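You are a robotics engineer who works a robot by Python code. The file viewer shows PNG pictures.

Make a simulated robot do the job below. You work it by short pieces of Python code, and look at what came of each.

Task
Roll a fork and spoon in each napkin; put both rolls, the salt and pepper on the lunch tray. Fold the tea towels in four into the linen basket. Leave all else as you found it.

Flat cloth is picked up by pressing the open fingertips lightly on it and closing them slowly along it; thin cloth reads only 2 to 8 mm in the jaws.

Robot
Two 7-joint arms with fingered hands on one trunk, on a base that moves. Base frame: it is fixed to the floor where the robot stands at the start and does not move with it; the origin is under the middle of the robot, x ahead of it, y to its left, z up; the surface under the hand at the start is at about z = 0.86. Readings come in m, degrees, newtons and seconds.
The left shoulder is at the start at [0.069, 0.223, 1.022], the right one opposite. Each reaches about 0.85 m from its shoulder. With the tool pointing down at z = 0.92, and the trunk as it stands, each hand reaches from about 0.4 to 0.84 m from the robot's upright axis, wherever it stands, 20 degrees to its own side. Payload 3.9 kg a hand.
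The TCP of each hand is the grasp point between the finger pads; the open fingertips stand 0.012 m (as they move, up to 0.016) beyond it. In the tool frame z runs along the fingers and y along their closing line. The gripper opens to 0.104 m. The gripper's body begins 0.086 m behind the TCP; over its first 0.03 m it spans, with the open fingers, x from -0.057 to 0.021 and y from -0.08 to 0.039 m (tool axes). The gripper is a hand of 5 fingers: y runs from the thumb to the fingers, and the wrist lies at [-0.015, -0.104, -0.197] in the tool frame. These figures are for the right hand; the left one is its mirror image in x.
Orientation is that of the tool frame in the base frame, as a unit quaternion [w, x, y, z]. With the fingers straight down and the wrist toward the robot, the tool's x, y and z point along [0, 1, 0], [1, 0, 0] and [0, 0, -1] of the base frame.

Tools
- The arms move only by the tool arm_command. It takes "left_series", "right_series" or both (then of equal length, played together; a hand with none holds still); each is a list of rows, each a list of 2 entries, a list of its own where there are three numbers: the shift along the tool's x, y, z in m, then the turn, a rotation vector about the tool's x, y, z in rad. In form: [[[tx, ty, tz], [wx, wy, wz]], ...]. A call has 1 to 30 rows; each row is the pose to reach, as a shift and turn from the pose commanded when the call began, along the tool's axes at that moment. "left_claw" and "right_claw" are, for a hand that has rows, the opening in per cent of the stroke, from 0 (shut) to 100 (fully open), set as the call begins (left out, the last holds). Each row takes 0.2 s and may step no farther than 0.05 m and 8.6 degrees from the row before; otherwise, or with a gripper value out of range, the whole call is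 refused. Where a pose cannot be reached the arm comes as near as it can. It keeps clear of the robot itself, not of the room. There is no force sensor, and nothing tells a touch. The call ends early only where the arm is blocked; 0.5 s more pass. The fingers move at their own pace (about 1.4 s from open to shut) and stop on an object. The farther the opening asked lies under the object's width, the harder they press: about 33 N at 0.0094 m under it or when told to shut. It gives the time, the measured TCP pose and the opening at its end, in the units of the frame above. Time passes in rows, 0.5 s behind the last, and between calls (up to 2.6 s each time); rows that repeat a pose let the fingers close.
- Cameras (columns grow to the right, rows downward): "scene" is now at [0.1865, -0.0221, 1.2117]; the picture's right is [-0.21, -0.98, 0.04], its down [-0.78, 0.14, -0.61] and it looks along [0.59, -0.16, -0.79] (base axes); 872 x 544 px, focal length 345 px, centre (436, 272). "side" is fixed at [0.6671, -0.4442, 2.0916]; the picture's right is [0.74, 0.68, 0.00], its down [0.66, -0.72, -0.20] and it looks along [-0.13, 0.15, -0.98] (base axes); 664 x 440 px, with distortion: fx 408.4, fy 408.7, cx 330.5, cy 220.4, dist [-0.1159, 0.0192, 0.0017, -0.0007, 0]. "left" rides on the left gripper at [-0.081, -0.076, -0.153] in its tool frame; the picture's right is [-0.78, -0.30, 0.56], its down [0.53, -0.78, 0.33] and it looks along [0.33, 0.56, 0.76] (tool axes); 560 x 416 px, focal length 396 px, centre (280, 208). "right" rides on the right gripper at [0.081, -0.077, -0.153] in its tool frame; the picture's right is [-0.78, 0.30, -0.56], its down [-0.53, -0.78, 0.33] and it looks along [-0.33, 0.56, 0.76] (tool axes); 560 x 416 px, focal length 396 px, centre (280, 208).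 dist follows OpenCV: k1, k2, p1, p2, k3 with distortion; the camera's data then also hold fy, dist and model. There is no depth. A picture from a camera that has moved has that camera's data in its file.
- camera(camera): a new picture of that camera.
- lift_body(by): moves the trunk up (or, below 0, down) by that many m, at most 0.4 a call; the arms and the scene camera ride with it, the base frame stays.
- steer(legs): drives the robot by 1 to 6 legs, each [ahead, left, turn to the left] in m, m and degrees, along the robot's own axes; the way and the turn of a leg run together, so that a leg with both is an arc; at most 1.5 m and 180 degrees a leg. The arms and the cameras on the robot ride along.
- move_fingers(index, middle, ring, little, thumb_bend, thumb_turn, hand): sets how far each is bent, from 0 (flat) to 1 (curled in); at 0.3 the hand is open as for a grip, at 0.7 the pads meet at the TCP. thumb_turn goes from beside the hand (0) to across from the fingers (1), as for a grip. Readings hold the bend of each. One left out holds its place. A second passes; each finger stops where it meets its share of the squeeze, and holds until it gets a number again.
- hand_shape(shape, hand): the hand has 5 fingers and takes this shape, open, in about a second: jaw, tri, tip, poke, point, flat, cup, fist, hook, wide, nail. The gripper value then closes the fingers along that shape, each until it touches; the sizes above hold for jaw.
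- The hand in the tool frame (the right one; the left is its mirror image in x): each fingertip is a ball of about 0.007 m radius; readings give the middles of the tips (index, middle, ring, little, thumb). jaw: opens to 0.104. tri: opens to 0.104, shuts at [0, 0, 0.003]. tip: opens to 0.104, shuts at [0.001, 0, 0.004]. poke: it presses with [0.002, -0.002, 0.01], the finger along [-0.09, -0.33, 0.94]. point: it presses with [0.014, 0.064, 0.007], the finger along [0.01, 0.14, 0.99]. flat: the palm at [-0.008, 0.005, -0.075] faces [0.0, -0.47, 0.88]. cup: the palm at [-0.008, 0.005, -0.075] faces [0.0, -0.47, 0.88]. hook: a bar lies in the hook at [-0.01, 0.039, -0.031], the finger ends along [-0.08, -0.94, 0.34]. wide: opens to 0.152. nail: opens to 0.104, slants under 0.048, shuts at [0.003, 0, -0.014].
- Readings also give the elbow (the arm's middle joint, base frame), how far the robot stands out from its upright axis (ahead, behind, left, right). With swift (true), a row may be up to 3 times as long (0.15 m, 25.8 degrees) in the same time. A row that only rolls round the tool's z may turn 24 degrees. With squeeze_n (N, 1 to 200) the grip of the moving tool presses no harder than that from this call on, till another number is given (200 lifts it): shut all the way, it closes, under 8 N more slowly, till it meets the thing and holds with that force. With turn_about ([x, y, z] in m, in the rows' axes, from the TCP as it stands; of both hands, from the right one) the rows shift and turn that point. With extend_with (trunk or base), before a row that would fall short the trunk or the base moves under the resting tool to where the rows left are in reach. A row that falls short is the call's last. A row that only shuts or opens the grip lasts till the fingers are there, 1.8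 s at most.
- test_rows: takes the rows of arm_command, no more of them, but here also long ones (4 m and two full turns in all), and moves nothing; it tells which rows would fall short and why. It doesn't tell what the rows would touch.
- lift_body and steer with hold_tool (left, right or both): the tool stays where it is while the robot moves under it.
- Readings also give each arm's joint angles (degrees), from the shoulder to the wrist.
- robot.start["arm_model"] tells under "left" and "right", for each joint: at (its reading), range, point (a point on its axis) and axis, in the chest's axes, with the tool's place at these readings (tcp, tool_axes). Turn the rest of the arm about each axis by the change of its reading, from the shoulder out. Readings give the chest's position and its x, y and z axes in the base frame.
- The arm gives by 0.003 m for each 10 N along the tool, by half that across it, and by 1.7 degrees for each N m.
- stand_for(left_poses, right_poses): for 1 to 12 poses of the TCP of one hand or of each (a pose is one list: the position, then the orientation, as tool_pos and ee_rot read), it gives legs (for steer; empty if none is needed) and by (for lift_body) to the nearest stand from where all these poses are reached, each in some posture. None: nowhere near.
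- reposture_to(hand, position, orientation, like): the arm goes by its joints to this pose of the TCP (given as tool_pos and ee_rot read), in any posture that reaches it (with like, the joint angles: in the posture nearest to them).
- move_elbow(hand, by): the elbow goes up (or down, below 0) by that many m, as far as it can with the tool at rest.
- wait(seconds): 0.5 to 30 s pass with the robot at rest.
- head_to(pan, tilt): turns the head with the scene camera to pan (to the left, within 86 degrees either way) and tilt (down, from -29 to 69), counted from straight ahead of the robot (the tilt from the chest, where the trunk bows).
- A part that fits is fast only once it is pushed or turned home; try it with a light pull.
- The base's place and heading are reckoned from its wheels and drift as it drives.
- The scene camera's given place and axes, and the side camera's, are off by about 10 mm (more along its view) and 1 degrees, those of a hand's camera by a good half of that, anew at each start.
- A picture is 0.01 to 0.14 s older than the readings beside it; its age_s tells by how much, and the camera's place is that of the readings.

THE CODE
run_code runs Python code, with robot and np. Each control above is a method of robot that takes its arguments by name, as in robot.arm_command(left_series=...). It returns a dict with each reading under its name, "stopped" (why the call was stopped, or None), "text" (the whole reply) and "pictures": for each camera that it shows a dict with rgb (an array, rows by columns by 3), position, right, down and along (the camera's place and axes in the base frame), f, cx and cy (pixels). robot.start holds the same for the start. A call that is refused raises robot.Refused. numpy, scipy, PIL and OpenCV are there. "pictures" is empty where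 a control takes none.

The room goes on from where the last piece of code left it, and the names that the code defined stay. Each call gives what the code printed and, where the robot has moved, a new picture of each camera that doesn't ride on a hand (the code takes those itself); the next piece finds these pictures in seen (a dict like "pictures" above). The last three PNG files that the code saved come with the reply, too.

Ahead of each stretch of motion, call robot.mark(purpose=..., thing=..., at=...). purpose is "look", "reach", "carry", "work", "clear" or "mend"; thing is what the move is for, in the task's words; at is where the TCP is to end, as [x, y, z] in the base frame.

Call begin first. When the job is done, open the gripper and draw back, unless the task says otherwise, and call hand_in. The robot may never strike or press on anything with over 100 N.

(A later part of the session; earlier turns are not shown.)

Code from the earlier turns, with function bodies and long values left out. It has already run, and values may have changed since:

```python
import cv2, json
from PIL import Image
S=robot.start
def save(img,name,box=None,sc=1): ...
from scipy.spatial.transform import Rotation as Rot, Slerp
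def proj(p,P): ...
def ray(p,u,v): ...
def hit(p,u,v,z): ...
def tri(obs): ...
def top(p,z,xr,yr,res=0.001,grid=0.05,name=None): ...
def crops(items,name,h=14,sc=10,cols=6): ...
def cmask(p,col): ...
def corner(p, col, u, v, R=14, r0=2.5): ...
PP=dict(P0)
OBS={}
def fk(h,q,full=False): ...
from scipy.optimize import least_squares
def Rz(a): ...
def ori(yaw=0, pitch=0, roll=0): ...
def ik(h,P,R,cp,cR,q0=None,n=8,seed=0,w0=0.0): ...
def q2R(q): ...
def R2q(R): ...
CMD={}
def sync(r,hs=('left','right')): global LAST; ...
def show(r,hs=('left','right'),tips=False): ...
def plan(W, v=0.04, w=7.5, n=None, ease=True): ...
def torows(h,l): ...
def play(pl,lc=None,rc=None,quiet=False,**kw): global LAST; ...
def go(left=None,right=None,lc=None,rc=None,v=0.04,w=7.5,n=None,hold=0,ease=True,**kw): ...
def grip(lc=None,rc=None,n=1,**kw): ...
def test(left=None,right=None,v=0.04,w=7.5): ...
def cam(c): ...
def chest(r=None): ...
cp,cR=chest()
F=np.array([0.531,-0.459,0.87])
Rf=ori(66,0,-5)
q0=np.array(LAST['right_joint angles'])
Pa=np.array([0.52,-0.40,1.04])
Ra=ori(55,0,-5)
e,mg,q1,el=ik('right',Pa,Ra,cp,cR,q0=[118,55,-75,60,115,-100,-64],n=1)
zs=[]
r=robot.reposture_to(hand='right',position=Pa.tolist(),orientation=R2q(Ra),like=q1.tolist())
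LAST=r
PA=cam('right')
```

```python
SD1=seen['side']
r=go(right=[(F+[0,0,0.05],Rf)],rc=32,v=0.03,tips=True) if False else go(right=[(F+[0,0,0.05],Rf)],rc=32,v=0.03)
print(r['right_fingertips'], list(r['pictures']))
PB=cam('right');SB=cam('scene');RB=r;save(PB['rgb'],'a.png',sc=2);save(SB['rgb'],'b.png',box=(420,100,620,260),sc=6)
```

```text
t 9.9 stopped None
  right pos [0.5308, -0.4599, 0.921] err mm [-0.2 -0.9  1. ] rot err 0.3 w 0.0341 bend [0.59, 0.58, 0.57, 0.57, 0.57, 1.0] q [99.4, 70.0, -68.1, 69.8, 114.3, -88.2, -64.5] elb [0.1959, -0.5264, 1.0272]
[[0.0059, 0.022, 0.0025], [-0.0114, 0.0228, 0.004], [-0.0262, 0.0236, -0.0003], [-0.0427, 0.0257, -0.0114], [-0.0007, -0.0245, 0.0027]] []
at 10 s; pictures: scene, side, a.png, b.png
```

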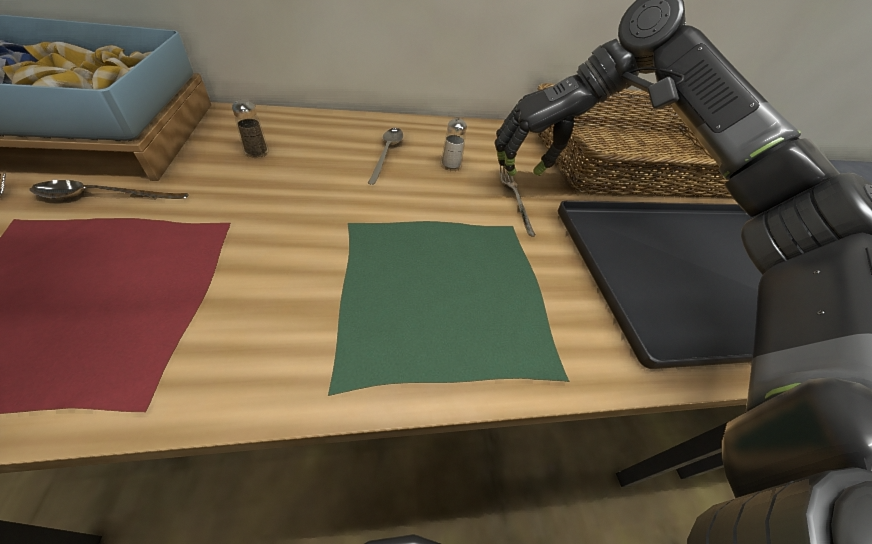

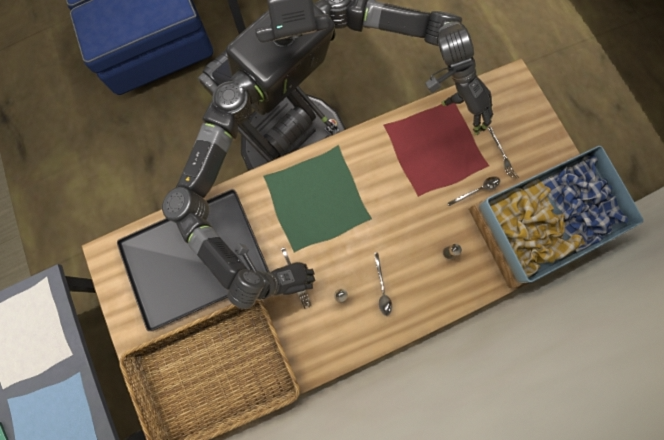

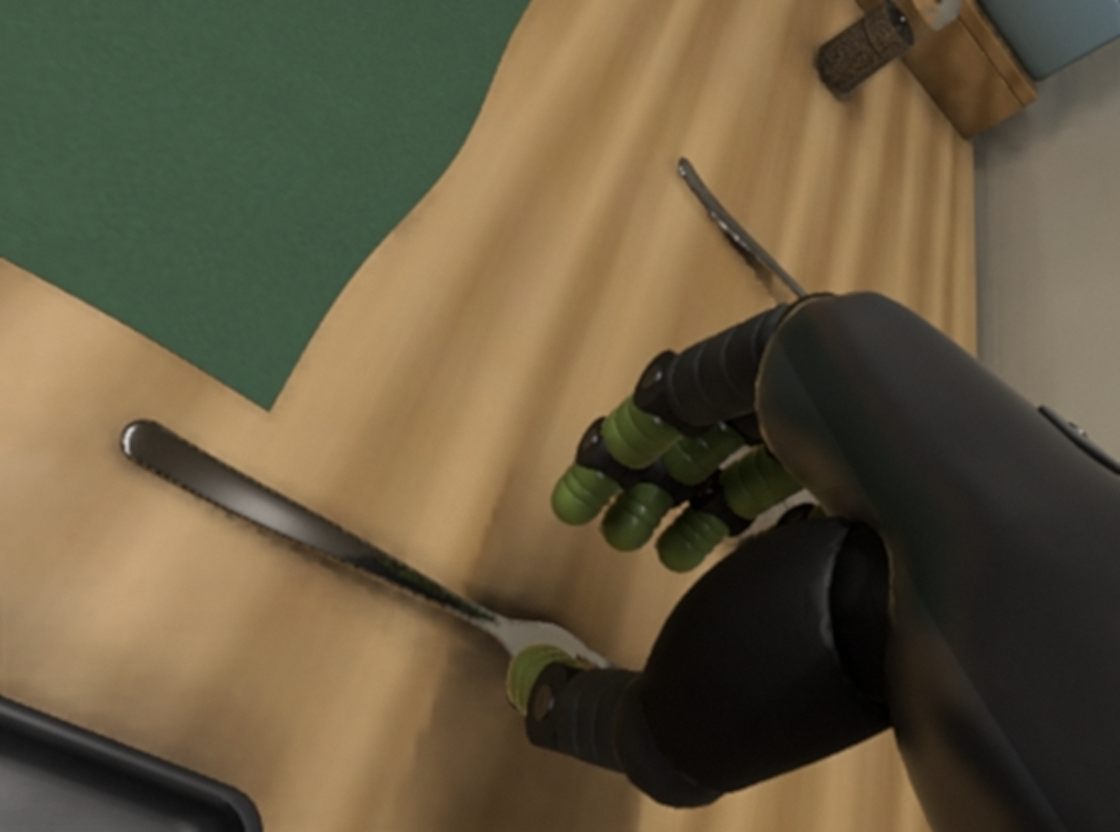

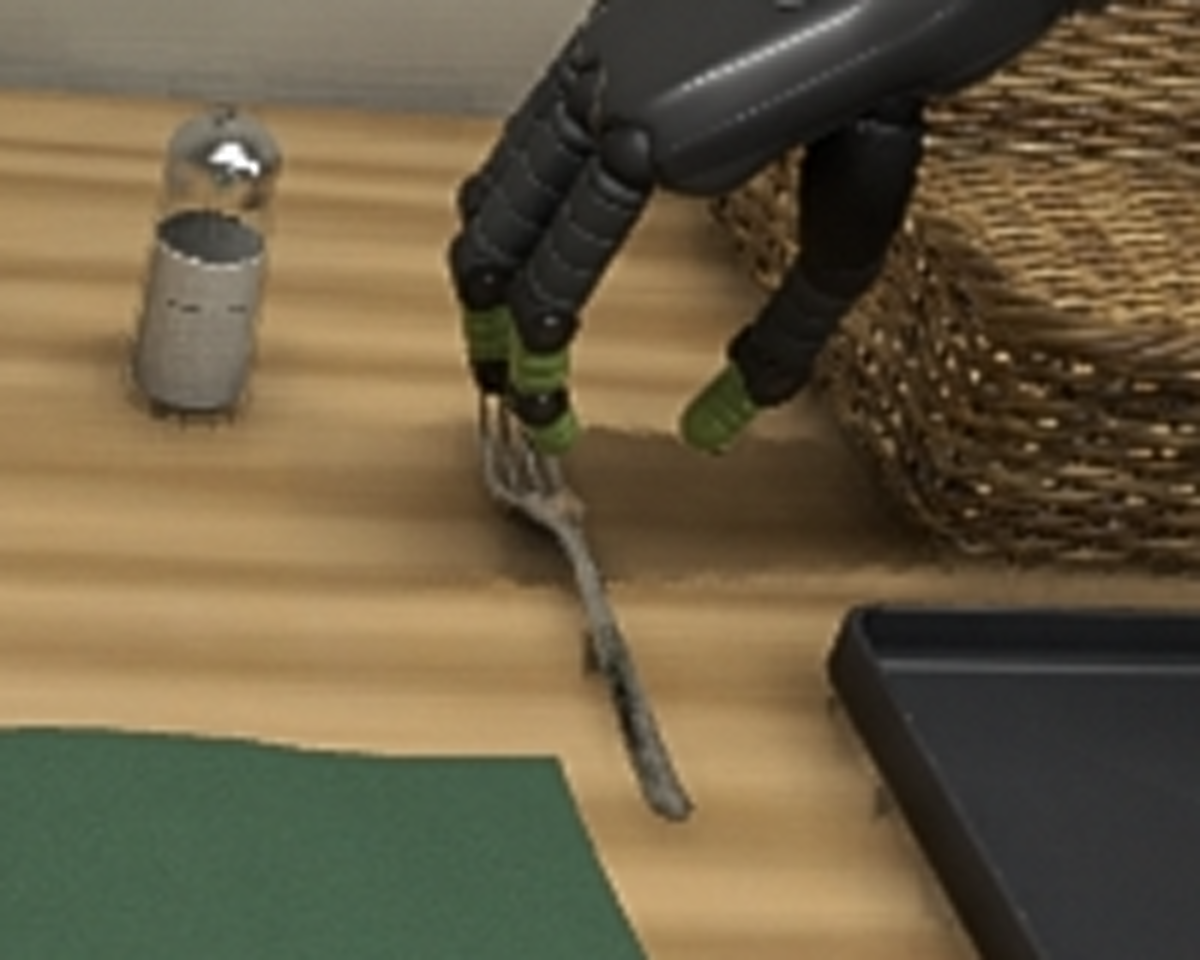

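```python
PP.update(PA=PA,PB=PB,SA=SB,SD1=SD1)
kind={'scene':'scene','PR':'scene','SA':'scene','side':'side','SD1':'side','right':'right','PA':'right','PB':'right','left':'left'}
more={'G_nl':[('SA',328,395)],'G_nr':[('SA',569,381),('SD1',263,175)],'G_fl':[('SA',348.5,223),('PA',180,87)],'G_fr':[('SA',513,226),('PA',87,344),('PB',135,206)],'R_fr':[('SA',231,223)],'R_nr':[('SA',146,411)],'R_fl':[('SA',14,219)]}
items=[]
for k,l in more.items():
    OBS[k]=[o for o in OBS[k] if o[0] not in [a[0] for a in l]]
    for c,u,v in l:
        uv=corner(PP[c],'red' if k[0]=='R' else 'green',u,v,R=8 if kind[c]=='side' else 12,r0=2);OBS[k].append((c,*uv))
OBS['G_fr']=[o if o[0]!='side' else ('SD1',*corner(SD1,'green',294,251,R=8,r0=2)) for o in OBS['G_fr']]
OBS['sp_end']=[('scene',492,159.5),('SA',371.5,183.5),('right',162.5,107),('PA',252.5,154.5),('PB',340.5,79),('side',376.5,252.5)]
OBS['fk_end']=[('scene',662,240.5),('SA',532,235.5),('PR',178,388.5),('PA',32,377),('PB',61,219),('side',283,248.5)]
OBS['riser']=[('scene',355.5,66),('SA',211.5,102.5),('PA',400,77),('PB',484,69)]
OBS['tub']=[('SA',176,30.5),('PA',462,28),('side',526,282.5)]
def tipw(r,h,i): return np.array(r[h+'_tool_pos'])+q2R(r[h+'_ee_rot'])@np.array(r[h+'_fingertips'][i])
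KN=[('PB',tipw(RB,'right',0),287,249),('PB',tipw(RB,'right',1),312.5,263),('PB',tipw(RB,'right',2),340,274),('SA',tipw(RB,'right',4),538,170.5),('SA',tipw(RB,'right',0),512,171.5),
('right',tipw(S,'right',0),307.5,194),('right',tipw(S,'right',1),328.5,210),('left',tipw(S,'left',0),267,197),('left',tipw(S,'left',1),243,213.5),('left',tipw(S,'left',2),215,225.5)]
for k in ['sp_end','fk_end','riser','tub']:
    items+=[(PP[c],u,v) for c,u,v in OBS[k]]
items+=[(PP[c],u,v) for c,X,u,v in KN]
crops(items,'a.png',h=14,sc=7,cols=8)
CAL={k:np.zeros(6) for k in('scene','side','right','left')}
def fix(p,k,c=None):
    c=CAL[k] if c is None else c
    M=np.array([p['right'],p['down'],p['along']]).T
    U,_,Vt=np.linalg.svd(M);M=U@Vt
    M2=M@Rot.from_rotvec(c[:3]).as_matrix()
    o=dict(p);o['position']=p['position']+M@c[3:];o['right'],o['down'],o['along']=M2.T;return o
def BA():
    names=list(OBS);ks=list(CAL)
    X0=[tri([(PP[c],u,v) for c,u,v in OBS[k]])[0] if len(OBS[k])>1 else hit(PP[OBS[k][0][0]],*OBS[k][0][1:],0.86) for k in names]
    def f(x,pr=False):
        C={k:x[6*i:6*i+6] for i,k in enumerate(ks)};zt=x[24];X=x[25:].reshape(-1,3)
        Q={c:fix(PP[c],kind[c],C[kind[c]]) for c in kind};res=[]
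        for k,Xk in zip(names,X):
            e=[proj(Q[c],Xk)-[u,v] for c,u,v in OBS[k]];res+=[a/0.7 for a in e]
            if k[:2] in('R_','G_'): res.append([(Xk[2]-zt)/0.0005])
            if pr: print(k,Xk.round(4),np.round(e,1).tolist())
        for c,Xk,u,v in KN:
            e=proj(Q[c],Xk)-[u,v];res.append(e/1.5)
            if pr: print(c,e.round(1))
        for k in ks:
            s=1 if k in('scene','side') else .6
            res.append(C[k]/(s*np.r_[[0.012]*3,.007,.007,.012]))
        return np.concatenate(res)
    s=least_squares(f,np.r_[np.zeros(24),0.86,np.ravel(X0)],loss='soft_l1',x_scale=0.01)
    f(s.x,True);cov=np.linalg.inv(s.jac.T@s.jac)
    for i,k in enumerate(ks): CAL[k]=s.x[6*i:6*i+6];print(k,np.degrees(CAL[k][:3]).round(2),(CAL[k][3:]*1000).round(1))
    print('table',s.x[24],cov[24,24]**.5)
    return dict(zip(names,s.x[25:].reshape(-1,3)))
XX=BA()
```

```text
R_nl [0.5011 0.32   0.8635] [[0.0, -0.0]]
R_fl [0.7407 0.2126 0.8636] [[-0.3, 0.2], [0.7, 0.5], [0.5, -0.2], [-0.1, 0.3]]
R_fr [ 0.6362 -0.0249  0.8636] [[-0.0, 0.3], [-0.0, 0.9], [-0.1, 0.0]]
R_nr [0.3968 0.0841 0.8635] [[0.0, 0.1], [-0.5, 0.3], [-0.1, -0.1]]
G_nl [ 0.3367 -0.0638  0.8635] [[0.1, 0.0], [0.0, 0.0], [-0.0, -0.0]]
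G_fl [ 0.5752 -0.1747  0.8633] [[1.0, 0.2], [-0.3, 0.3], [-1.1, -0.5], [1.3, -0.1], [0.8, 0.1]]
G_fr [ 0.4716 -0.4098  0.8634] [[0.1, -0.5], [-0.6, -4.7], [-0.7, 0.4], [-0.3, -0.3], [-0.1, -0.5], [0.6, -0.3], [-0.4, 0.3]]
G_nr [ 0.2321 -0.3003  0.8635] [[0.2, 0.3], [-0.2, -0.1], [0.5, 0.5]]
sp_end [ 0.6515 -0.2433  0.8665] [[-0.2, 0.0], [-0.6, 0.1], [0.1, 0.1], [-0.0, 0.4], [0.2, -0.1], [-1.0, -0.6]]
fk_end [ 0.4378 -0.4237  0.8641] [[-0.2, 0.1], [0.2, 0.2], [0.8, -0.3], [1.8, -0.3], [-0.4, -0.0], [-0.0, -0.2]]
riser [ 1.0175 -0.0531  0.8702] [[0.4, -0.2], [-0.6, -0.0], [-0.7, 0.3], [0.3, -0.0]]
tub [ 1.0131 -0.0403  0.9949] [[0.6, -0.0], [-0.0, 0.0], [1.8, -2.4]]
PB [3.4 0. ]
PB [1.8 1.7]
PB [0.4 1. ]
SA [-1.6 -0. ]
SA [-1.4  0.1]
right [-2.8 -2.7]
right [-3.7 -3.6]
left [-1.6  1.3]
left [-0.2 -0. ]
left [ 0.2 -0.7]
scene [ 0.1   1.   -0.05] [-0.8  2.7 12.2]
side [-0.16 -0.34  0.04] [ -4.2 -12.1   4.3]
right [0.14 0.26 0.29] [-4.7 -5.  -6. ]
left [ 1.05  0.67 -0.06] [-8.1 -2.8 -0.8]
table 0.8634886851992837 0.0012450716778629137
at 10 s; pictures: a.png
```

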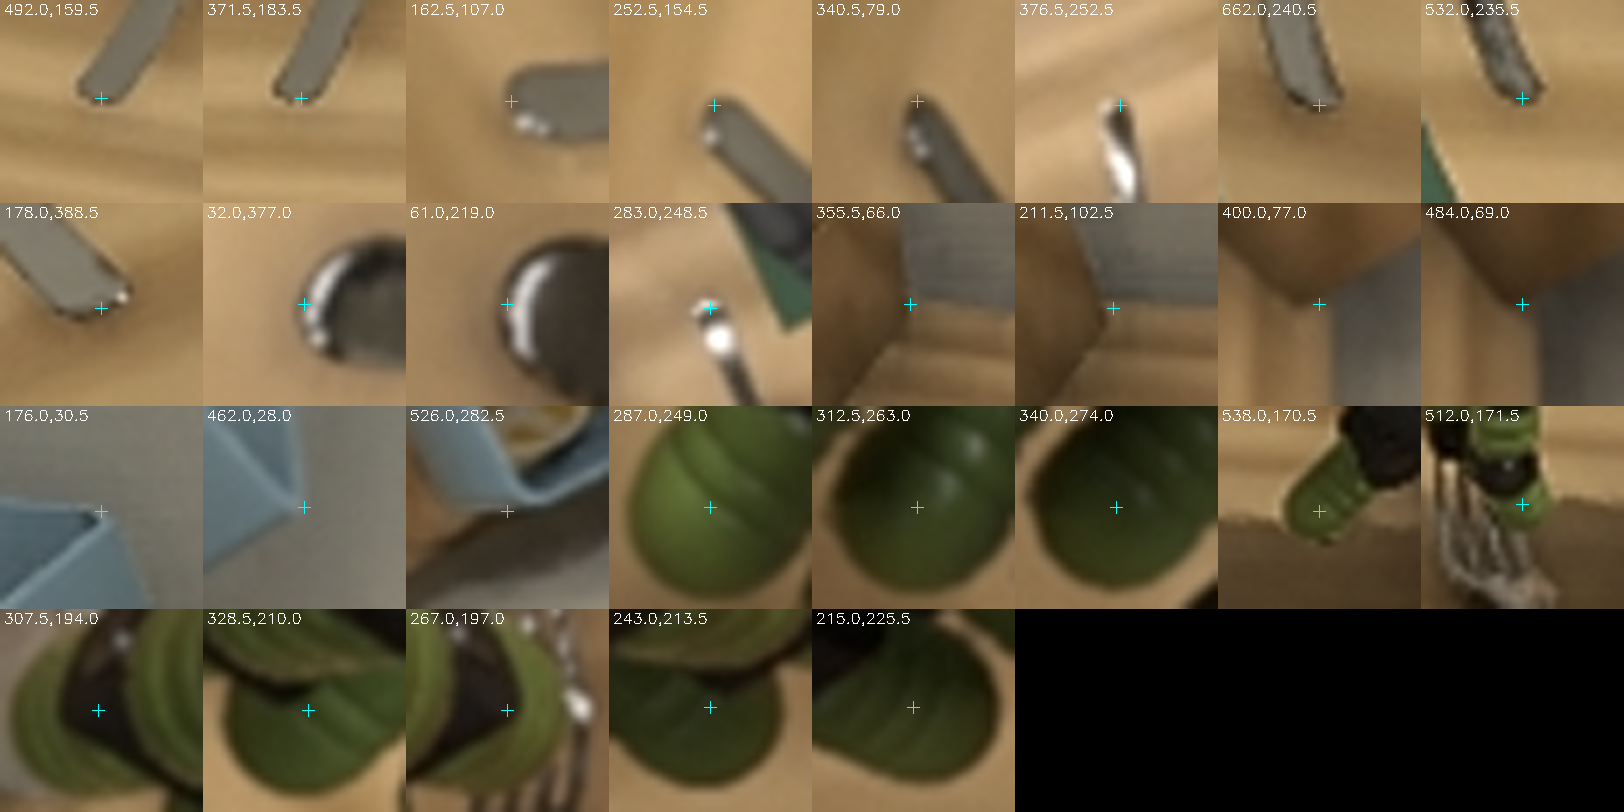

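```python
Q={c:fix(PP[c],kind[c]) for c in kind}
def T3(l): 
    X,e=tri([(Q[c],u,v) for c,u,v in l]); print(X.round(4),[a.tolist() for a in e]); return X
fn=T3([('PB',246,311),('PA',182,398),('SA',514.3,186),('scene',649.5,184.5),('PR',139,343)])
ft=T3([('side',307.5,307.5),('scene',643,152),('right',356,263),('SA',505.5,161.5)])
sn=T3([('side',383.5,294),('scene',516,118.5),('right',265,90),('SA',388.5,142)])
st=T3([('side',388,315.5),('scene',525,104),('right',303,91),('PA',365,250),('SA',395.5,127.5)])
def vplane(p,u,v,A,B):
    d=ray(p,u,v);t=(B-A)*[1,1,0];t/=np.linalg.norm(t);n=np.array([-t[1],t[0],0])
    X=p['position']+d*((A-p['position'])@n)/(d@n);return (X-A)@t,X[2]
fe=XX['fk_end'];se=XX['sp_end']
for uv in[(75,223),(110,243),(150,263),(175,275),(200,288),(225,300)]: print('fork',np.round(vplane(Q['PB'],*uv,fe,fn),4))
for uv in[(170,107),(190,104),(210,100),(230,96),(250,92)]: print('spoon',np.round(vplane(Q['right'],*uv,se,sn),4))
print(np.degrees(np.arctan2(*(fn-fe)[[1,0]])),np.degrees(np.arctan2(*(ft-fe)[[1,0]])),np.linalg.norm(ft-fe),np.degrees(np.arctan2(*(sn-se)[[1,0]])),np.linalg.norm(st-se))
TH=np.degrees(np.arctan2(*(XX['G_nr']-XX['R_nl'])[[1,0]]))+90;print(TH)
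e1=hit(Q['SA'],20,463,0.862);e2=hit(Q['SA'],720,401.5,0.862);TH=np.degrees(np.arctan2(*(e2-e1)[[1,0]]))+90;print(TH)
def uv_(P): return Rz(-TH)@np.array(P)
print(uv_(e1),uv_(e2))
for k in XX: print(k,uv_(XX[k]).round(4))
```

```text
[ 0.5353 -0.4626  0.879 ] [[2.6, -2.9], [4.3, -0.9], [1.0, 2.4], [1.2, 0.6], [-0.9, -0.3]]
[ 0.6142 -0.5005  0.881 ] [[0.4, 0.1], [0.3, 0.6], [-0.5, 1.6], [-0.4, -1.0]]
[ 0.7512 -0.3222  0.8776] [[0.1, -0.0], [0.1, 0.4], [-0.0, -0.8], [0.2, -0.1]]
[ 0.8008 -0.3619  0.8757] [[-0.8, 0.2], [0.7, 1.4], [-1.7, -5.1], [1.4, 0.6], [0.7, 0.6]]
fork [0.006  0.8684]
fork [0.0247 0.8668]
fork [0.0466 0.8685]
fork [0.0609 0.8703]
fork [0.0767 0.8708]
fork [0.0925 0.8728]
spoon [0.0087 0.8647]
spoon [0.0314 0.8656]
spoon [0.0547 0.8686]
spoon [0.0794 0.8719]
spoon [0.1058 0.8753]
-21.74618025110807 -23.5221027245052 0.19315923823194442 -38.3750636243891 0.19086433393675015
-23.44064093617095
-23.201850901538705
[0.29681684 0.31141814 0.862     ] [ 0.29681684 -0.35602231  0.862     ]
R_nl [0.3345 0.4916 0.8635]
R_fl [0.597  0.4872 0.8636]
R_fr [0.5946 0.2277 0.8636]
R_nr [0.3315 0.2336 0.8635]
G_nl [0.3346 0.074  0.8635]
G_fl [0.5975 0.066  0.8633]
G_fr [ 0.5949 -0.1909  0.8634]
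G_nr [ 0.3316 -0.1845  0.8635]
sp_end [0.6947 0.0331 0.8665]
fk_end [ 0.5693 -0.217   0.8641]
riser [0.9561 0.3521 0.8702]
tub [0.9471 0.3621 0.9949]
at 10 s; pictures: none, as the robot has not moved
```

```python
for uv in[(75,223),(110,243),(150,263),(175,275),(200,288),(225,300),(246,311)]: print('fork',np.round(vplane(Q['PB'],*uv,fe,ft),4))
d=(ft-fe)*[1,1,0];d/=np.linalg.norm(d)
G=fe+d*0.080;G[2]=0.8735+0.003;Rg=ori(66.5,0,-7)
robot.mark(purpose="reach",thing="fork for the green napkin",at=G.tolist())
r=go(right=[(G+[0,0,.02],Rg),(G,Rg)],v=0.02)
PC=cam('right');save(PC['rgb'],'a.png',sc=2)
r=grip(rc=0,squeeze_n=12);print(r['right_fingertips'])
PD=cam('right');save(PD['rgb'],'b.png',sc=2)
```

```text
fork [0.006  0.8689]
fork [0.0244 0.8689]
fork [0.0456 0.8724]
fork [0.0593 0.8753]
fork [0.0741 0.8771]
fork [0.0888 0.8802]
fork [0.1025 0.8818]
t 11.1 stopped None
  right pos [0.5104, -0.4564, 0.8763] err mm [-0.7 -0.8 -0.2] rot err 0.3 w 0.033 bend [0.57, 0.58, 0.57, 0.57, 0.57, 1.0] q [92.1, 76.6, -68.4, 79.5, 116.0, -79.6, -66.1] elb [0.1633, -0.5364, 1.0146]
t 12.8 stopped None
  right pos [0.5106, -0.4563, 0.8787] err mm [-0.5 -0.7  2.2] rot err 0.2 w 0.0002 bend [0.69, 0.71, 0.71, 0.71, 0.69, 1.0] q [92.2, 76.5, -68.3, 79.4, 116.0, -79.7, -66.1] elb [0.1633, -0.5364, 1.0146]
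[[0.0057, 0.0029, 0.0039], [-0.0107, 0.0047, 0.0025], [-0.0264, 0.0007, 0.0015], [-0.0434, 0.002, -0.0125], [-0.0006, -0.0066, 0.002]]
at 13 s; pictures: scene, side, a.png, b.png
```

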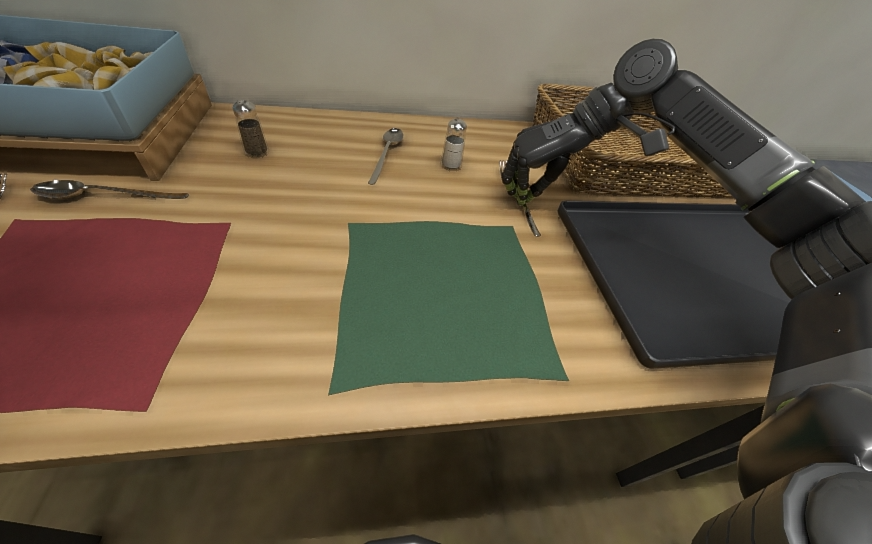

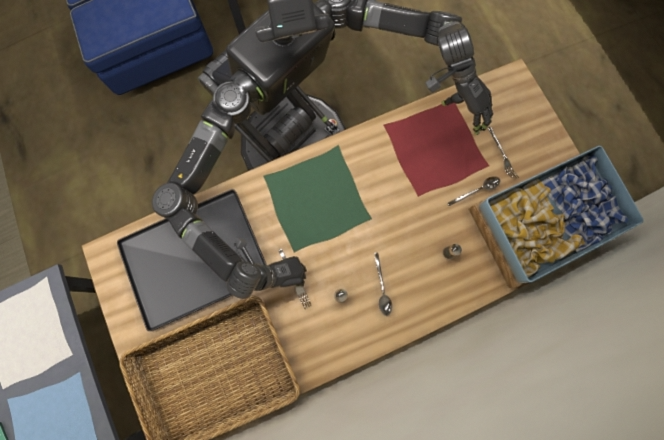

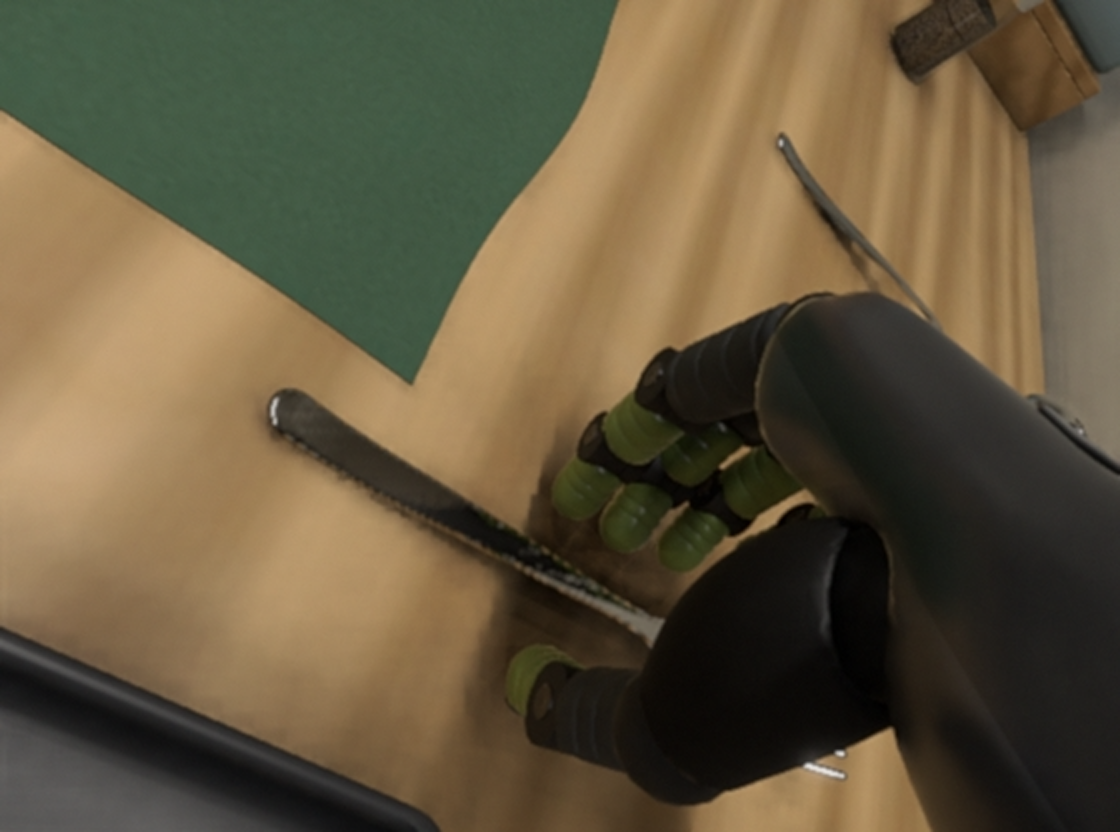

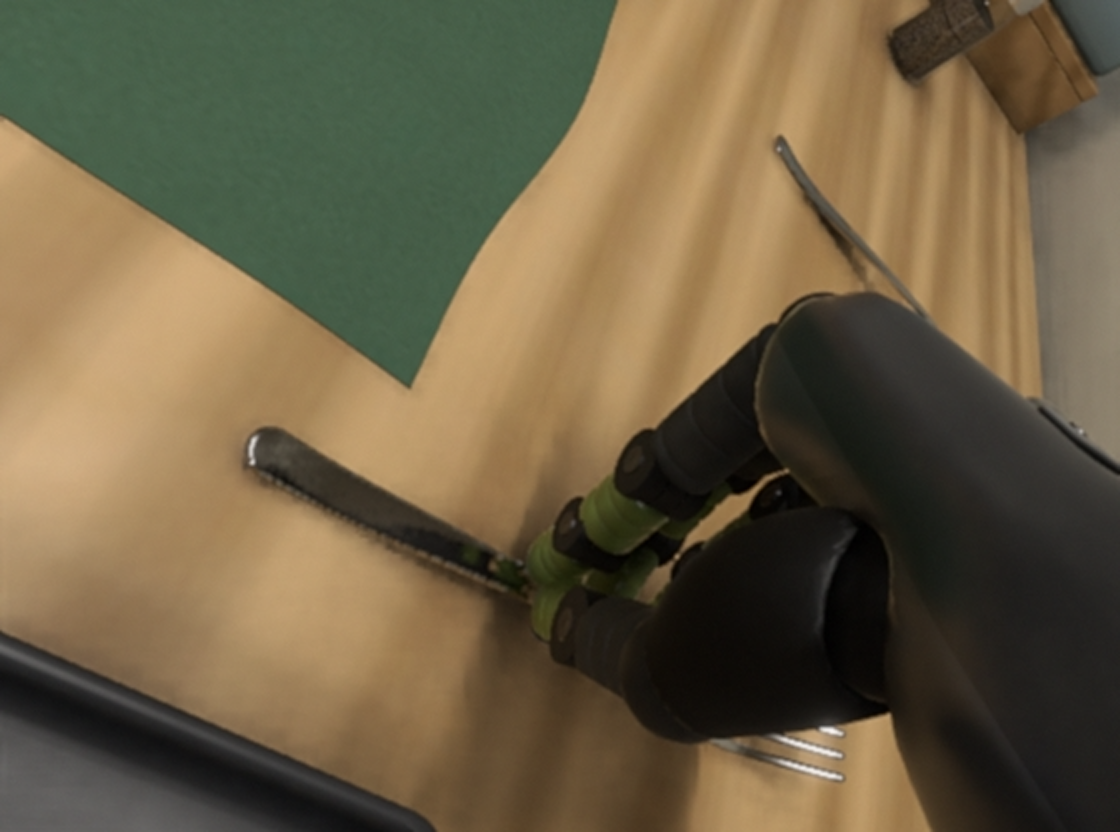

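```python
def overlay(p,pts,box,sc,col=(255,0,255)):
    im=cv2.resize(p['rgb'][box[1]:box[3],box[0]:box[2]],None,fx=sc,fy=sc,interpolation=cv2.INTER_CUBIC)
    for P in pts:
        u,v=proj(p,P);cv2.circle(im,(int((u-box[0]+.5)*sc),int((v-box[1]+.5)*sc)),2,col,-1)
    return im
Q['PC']=fix(PC,'right');Q['PD']=fix(PD,'right');SC=fix(seen['scene'],'scene')
# centre line of the handle seen from the hand, as planes; from the head, as rays
def plane_of(p,a,b):
    n=np.cross(ray(p,*a),ray(p,*b));return p['position'],n/np.linalg.norm(n)
pts=[fe+d*s+[0,0,z-fe[2]] for s,z in[(0,.8641),(0.025,.866),(.045,.868),(.06,.870),(.075,.872),(.09,.874),(.105,.876)]]
a=overlay(Q['PB'],pts,(40,190,300,350),3);b=overlay(Q['PC'],pts,(110,180,370,340),3);c=overlay(Q['SA'],pts,(480,150,560,250),9);e=overlay(Q['PR'],pts,(100,310,200,410),9)
Image.fromarray(np.vstack([a,b])).save('a.png');Image.fromarray(np.hstack([c,e])).save('b.png')
save(SC['rgb'],'c.png',box=(470,130,590,250),sc=8)
```

```text
at 13 s; pictures: a.png, b.png, c.png
```

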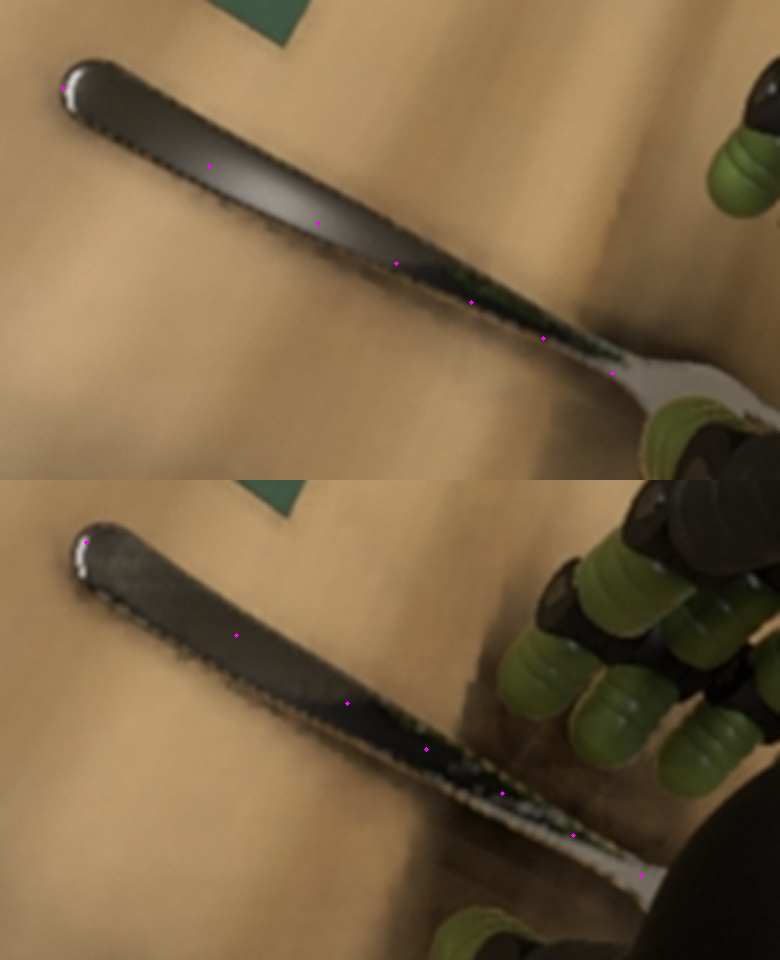

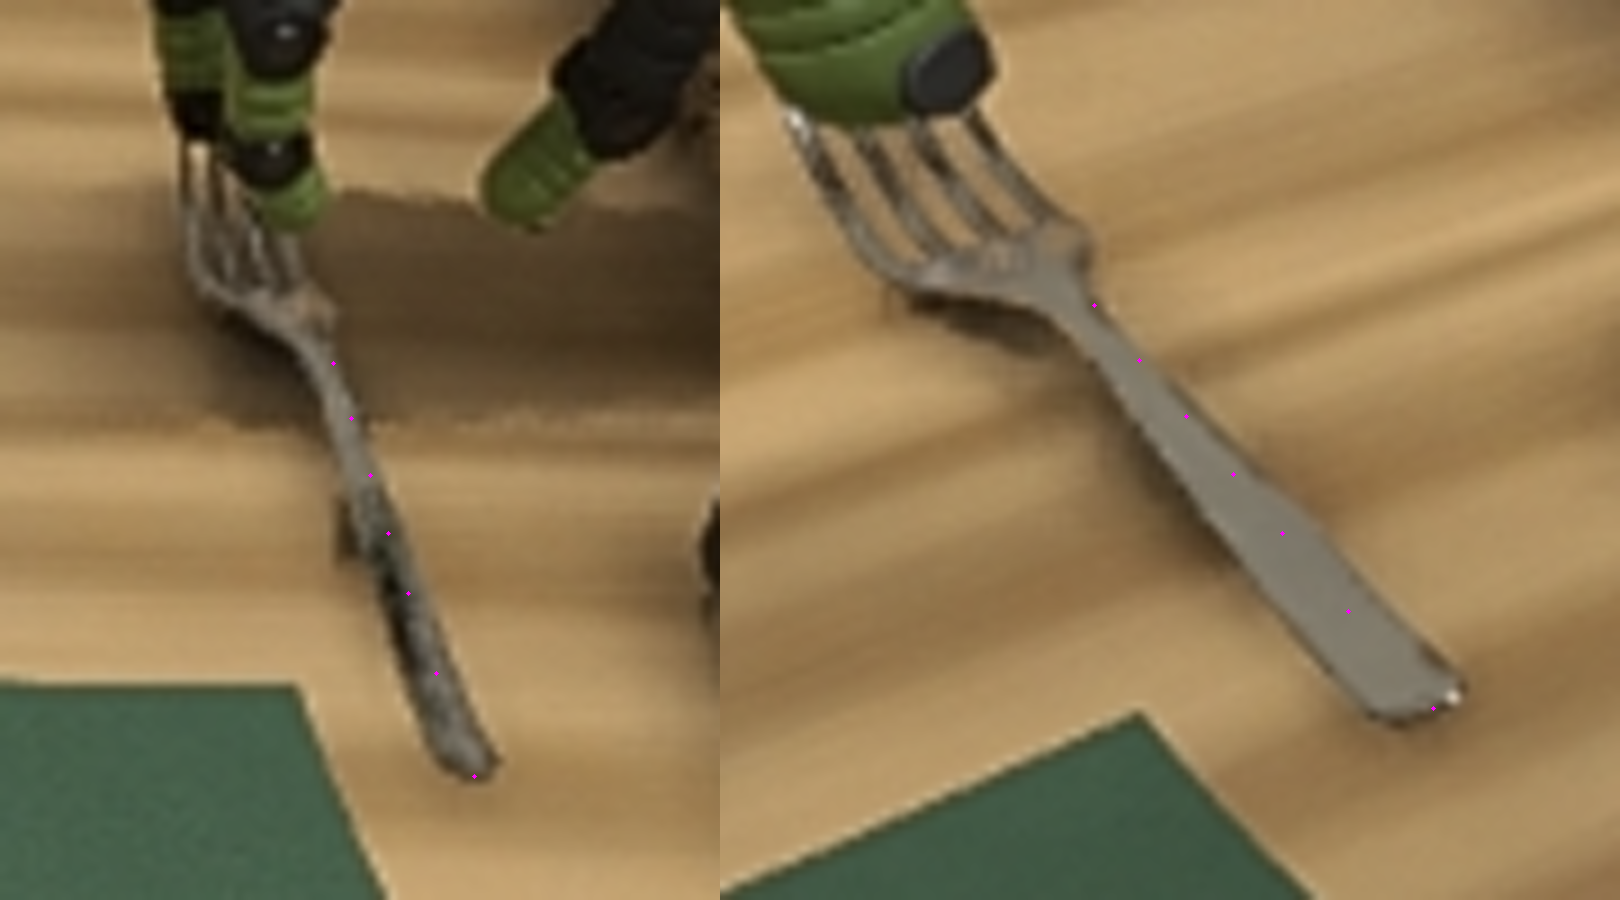

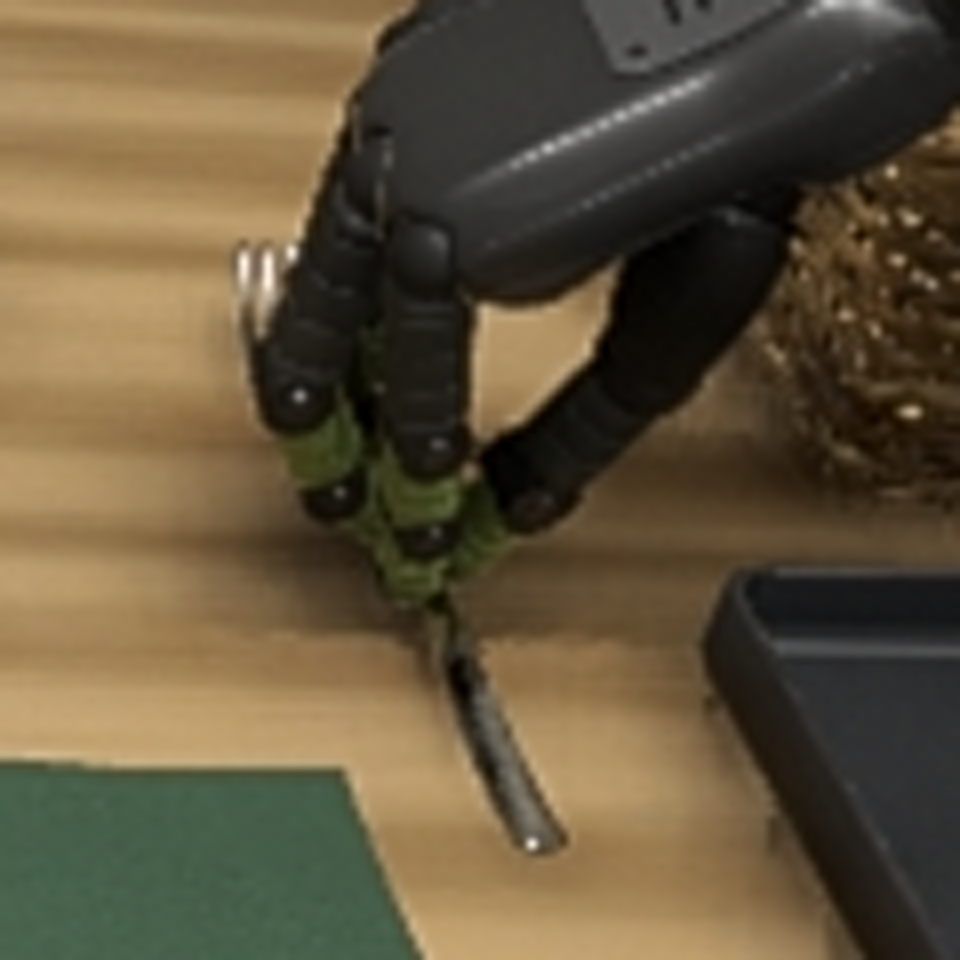

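```python
G=fe+d*0.087+np.array([-0.0006,-0.0014,0]);G[2]=0.8715;Rg=ori(67.5,0,-4)
robot.mark(purpose="mend",thing="fork for the green napkin",at=G.tolist())
P,R=CMD['right']
r=play({'right':[(P+[0,0,.002],R),(G+[0,0,.007],Rg),(G+[0,0,.005],Rg),(G+[0,0,.002],Rg),(G,Rg)]},rc=24);print(r['right_fingertips'])
print([tipw(r,'right',i).round(4) for i in range(5)])
PC=cam('right');save(PC['rgb'],'a.png',sc=2)
```

```text
t 14.1 stopped None
  right pos [0.5175, -0.4598, 0.8721] err mm [0.5 0.  0.6] rot err 0.2 w 0.0247 bend [0.61, 0.61, 0.61, 0.61, 0.61, 1.0] q [92.3, 73.2, -68.3, 73.6, 116.6, -83.5, -68.1] elb [0.1795, -0.5336, 1.0129]
[[0.0053, 0.0185, 0.0042], [-0.011, 0.0194, 0.0044], [-0.0287, 0.0205, 0.0006], [-0.0413, 0.0213, -0.0122], [-0.0001, -0.0215, 0.0035]]
[array([ 0.52  , -0.4408,  0.8676]), array([ 0.5354, -0.4462,  0.8685]), array([ 0.5519, -0.4519,  0.8734]), array([ 0.563 , -0.4557,  0.8871]), array([ 0.5095, -0.4798,  0.8686])]
at 14 s; pictures: scene, side, a.png
```

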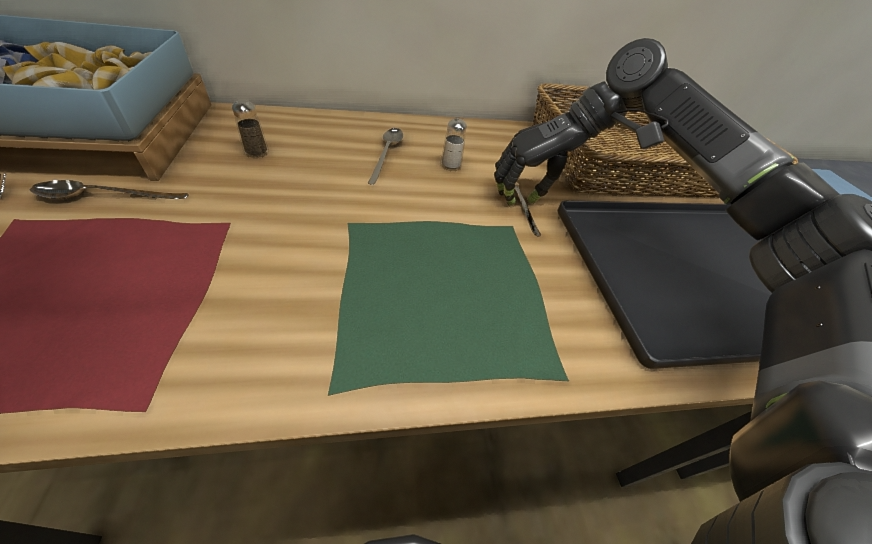

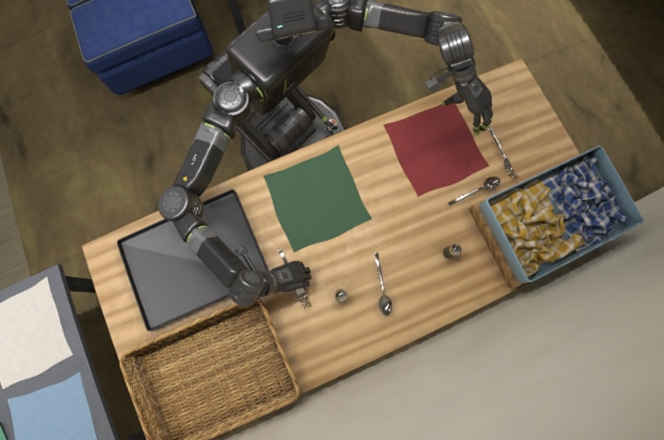

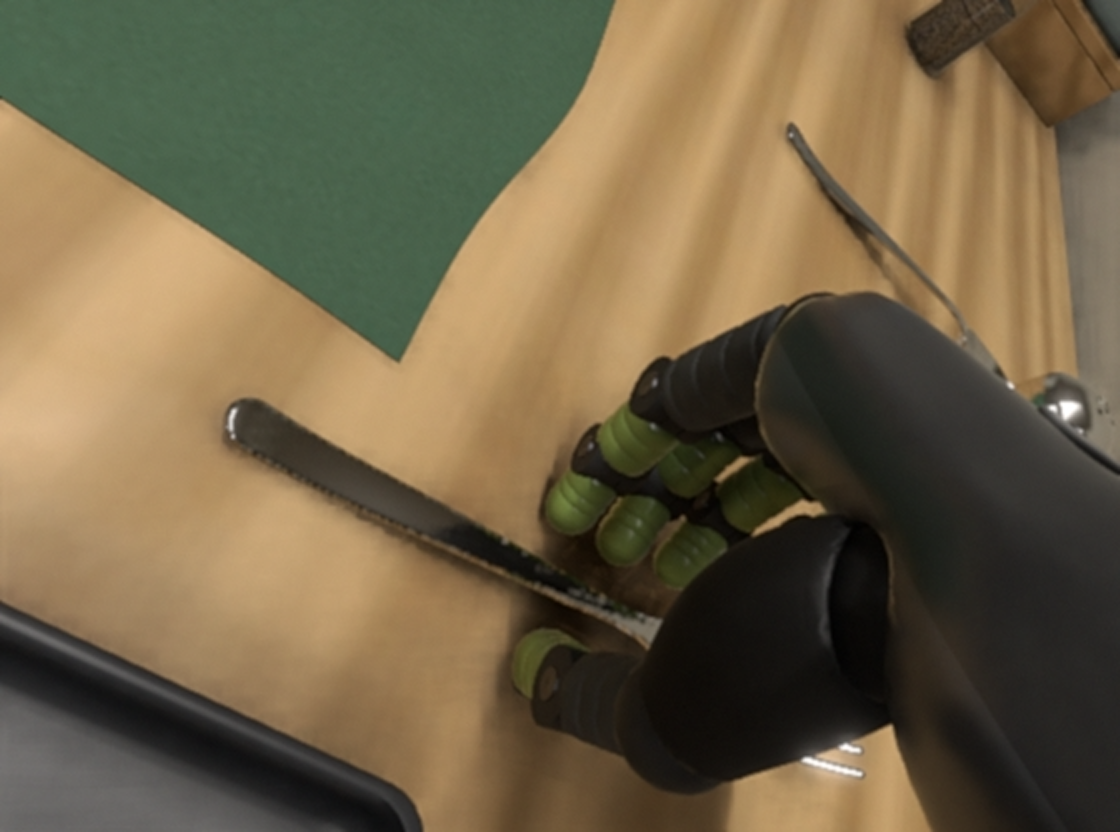

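```python
G[2]=0.8703
r=play({'right':[(G,Rg)]*5},rc=0,squeeze_n=12);print(r['right_fingertips'])
print([tipw(r,'right',i).round(4) for i in range(5)])
PC=cam('right');save(PC['rgb'],'a.png',sc=2);save(cam('scene')['rgb'],'c.png',box=(470,130,590,250),sc=8)
```

```text
t 15.6 stopped None
  right pos [0.5174, -0.4596, 0.8724] err mm [0.4 0.2 2.1] rot err 0.2 w 0.0008 bend [0.69, 0.69, 0.7, 0.71, 0.69, 1.0] q [92.3, 73.2, -68.2, 73.5, 116.6, -83.6, -68.2] elb [0.1814, -0.5304, 1.0136]
[[0.0058, 0.0087, 0.0038], [-0.0105, 0.0075, 0.004], [-0.0274, 0.0073, -0.0001], [-0.0435, 0.0035, -0.0119], [-0.0001, -0.0098, 0.0034]]
[array([ 0.5156, -0.4494,  0.8682]), array([ 0.5302, -0.4568,  0.8692]), array([ 0.5454, -0.4633,  0.8745]), array([ 0.558 , -0.4727,  0.8874]), array([ 0.514 , -0.4688,  0.869 ])]
at 16 s; pictures: scene, side, a.png, c.png
```

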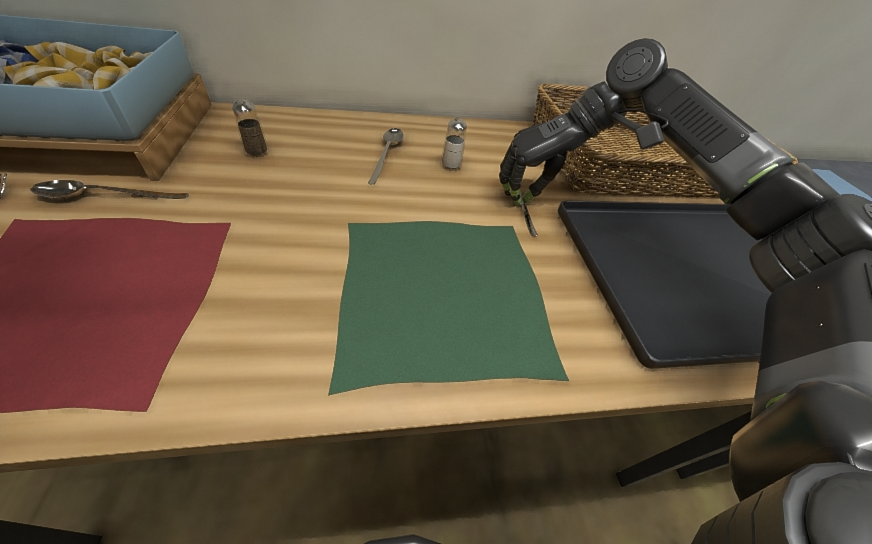

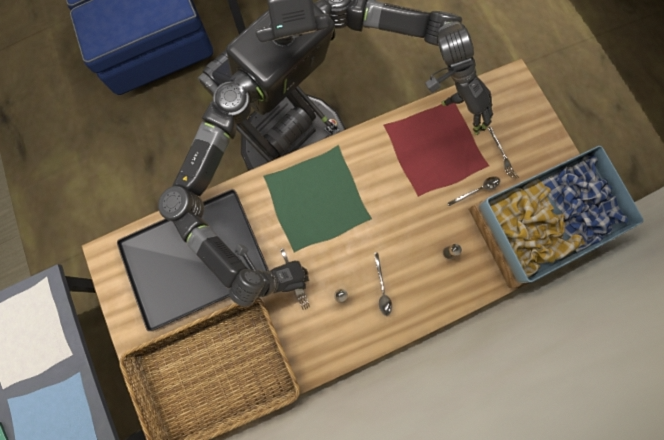

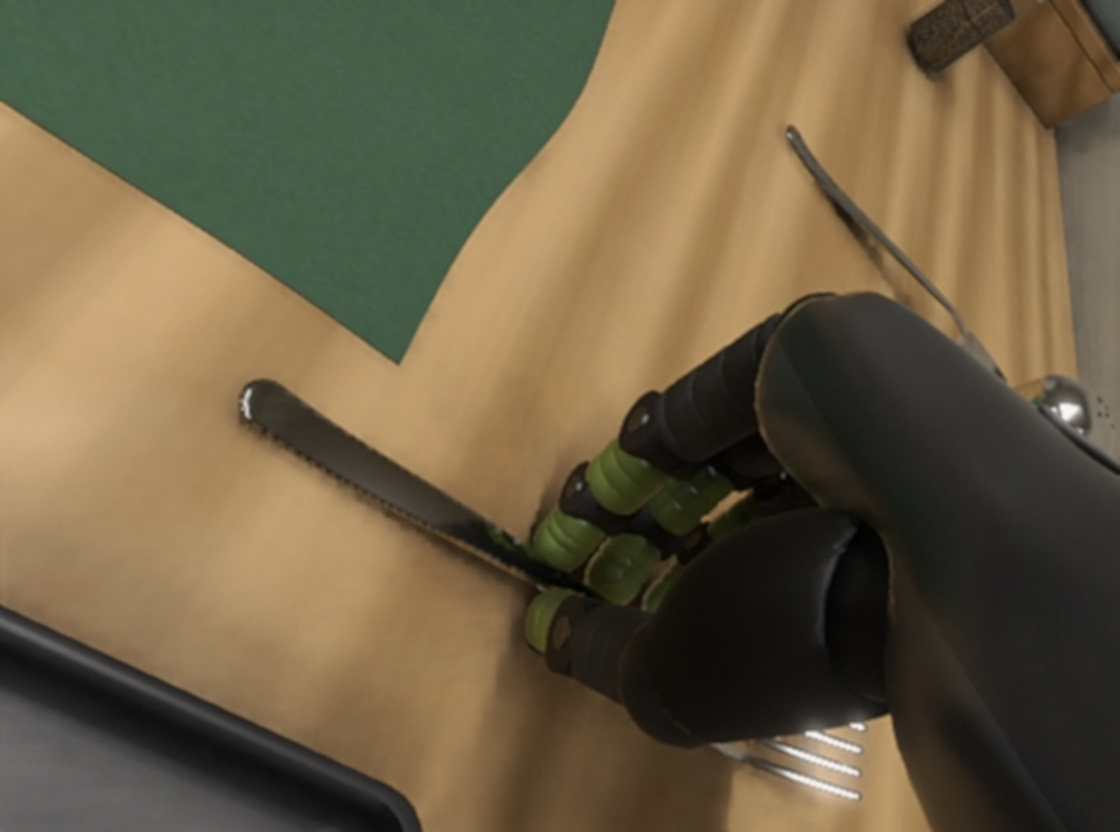

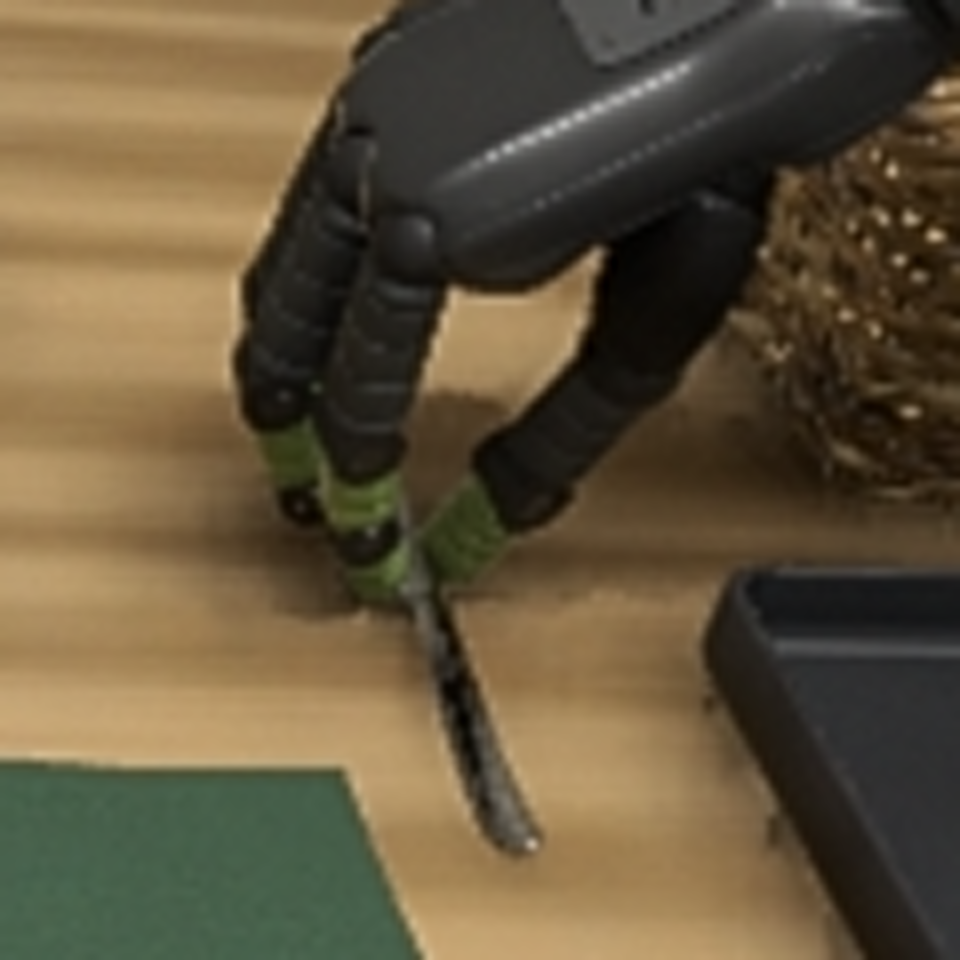

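```python
ZT=0.8612
def W_(u,v,z): return Rz(TH)@np.array([u,v,z])
Pp=W_(0.518,-0.052,0.877);Rp=ori(TH+1,0,-4)
robot.mark(purpose="carry",thing="fork for the green napkin",at=Pp.tolist())
r=go(right=[(G+[0,0,.012],Rg),(G+[0,0,.04],ori(64,0,-4)),((G+Pp)/2+[0,0,.05],ori(20,0,-4)),(Pp+[0,0,.03],Rp)],v=[.008,.015,.03,.03],w=7)
print(r['right_fingertips'])
PC=cam('right');save(PC['rgb'],'a.png',sc=2);SC=cam('scene');save(SC['rgb'],'c.png',box=(320,130,590,330),sc=5)
```

```text
t 19.6 stopped None
  right pos [0.4538, -0.2515, 0.9096] err mm [-1.8  0.4  2.6] rot err 0.2 w 0.0002 bend [0.7, 0.71, 0.71, 0.71, 0.73, 1.0] q [106.3, 58.2, -76.0, 131.1, 65.1, -106.5, 85.6] elb [0.2557, -0.4936, 1.0427]
[[0.0064, 0.0069, 0.0041], [-0.0119, 0.0038, 0.0031], [-0.0266, 0.0055, -0.0014], [-0.0427, 0.0056, -0.0124], [0.0001, -0.0011, 0.001]]
at 20 s; pictures: scene, side, a.png, c.png
```

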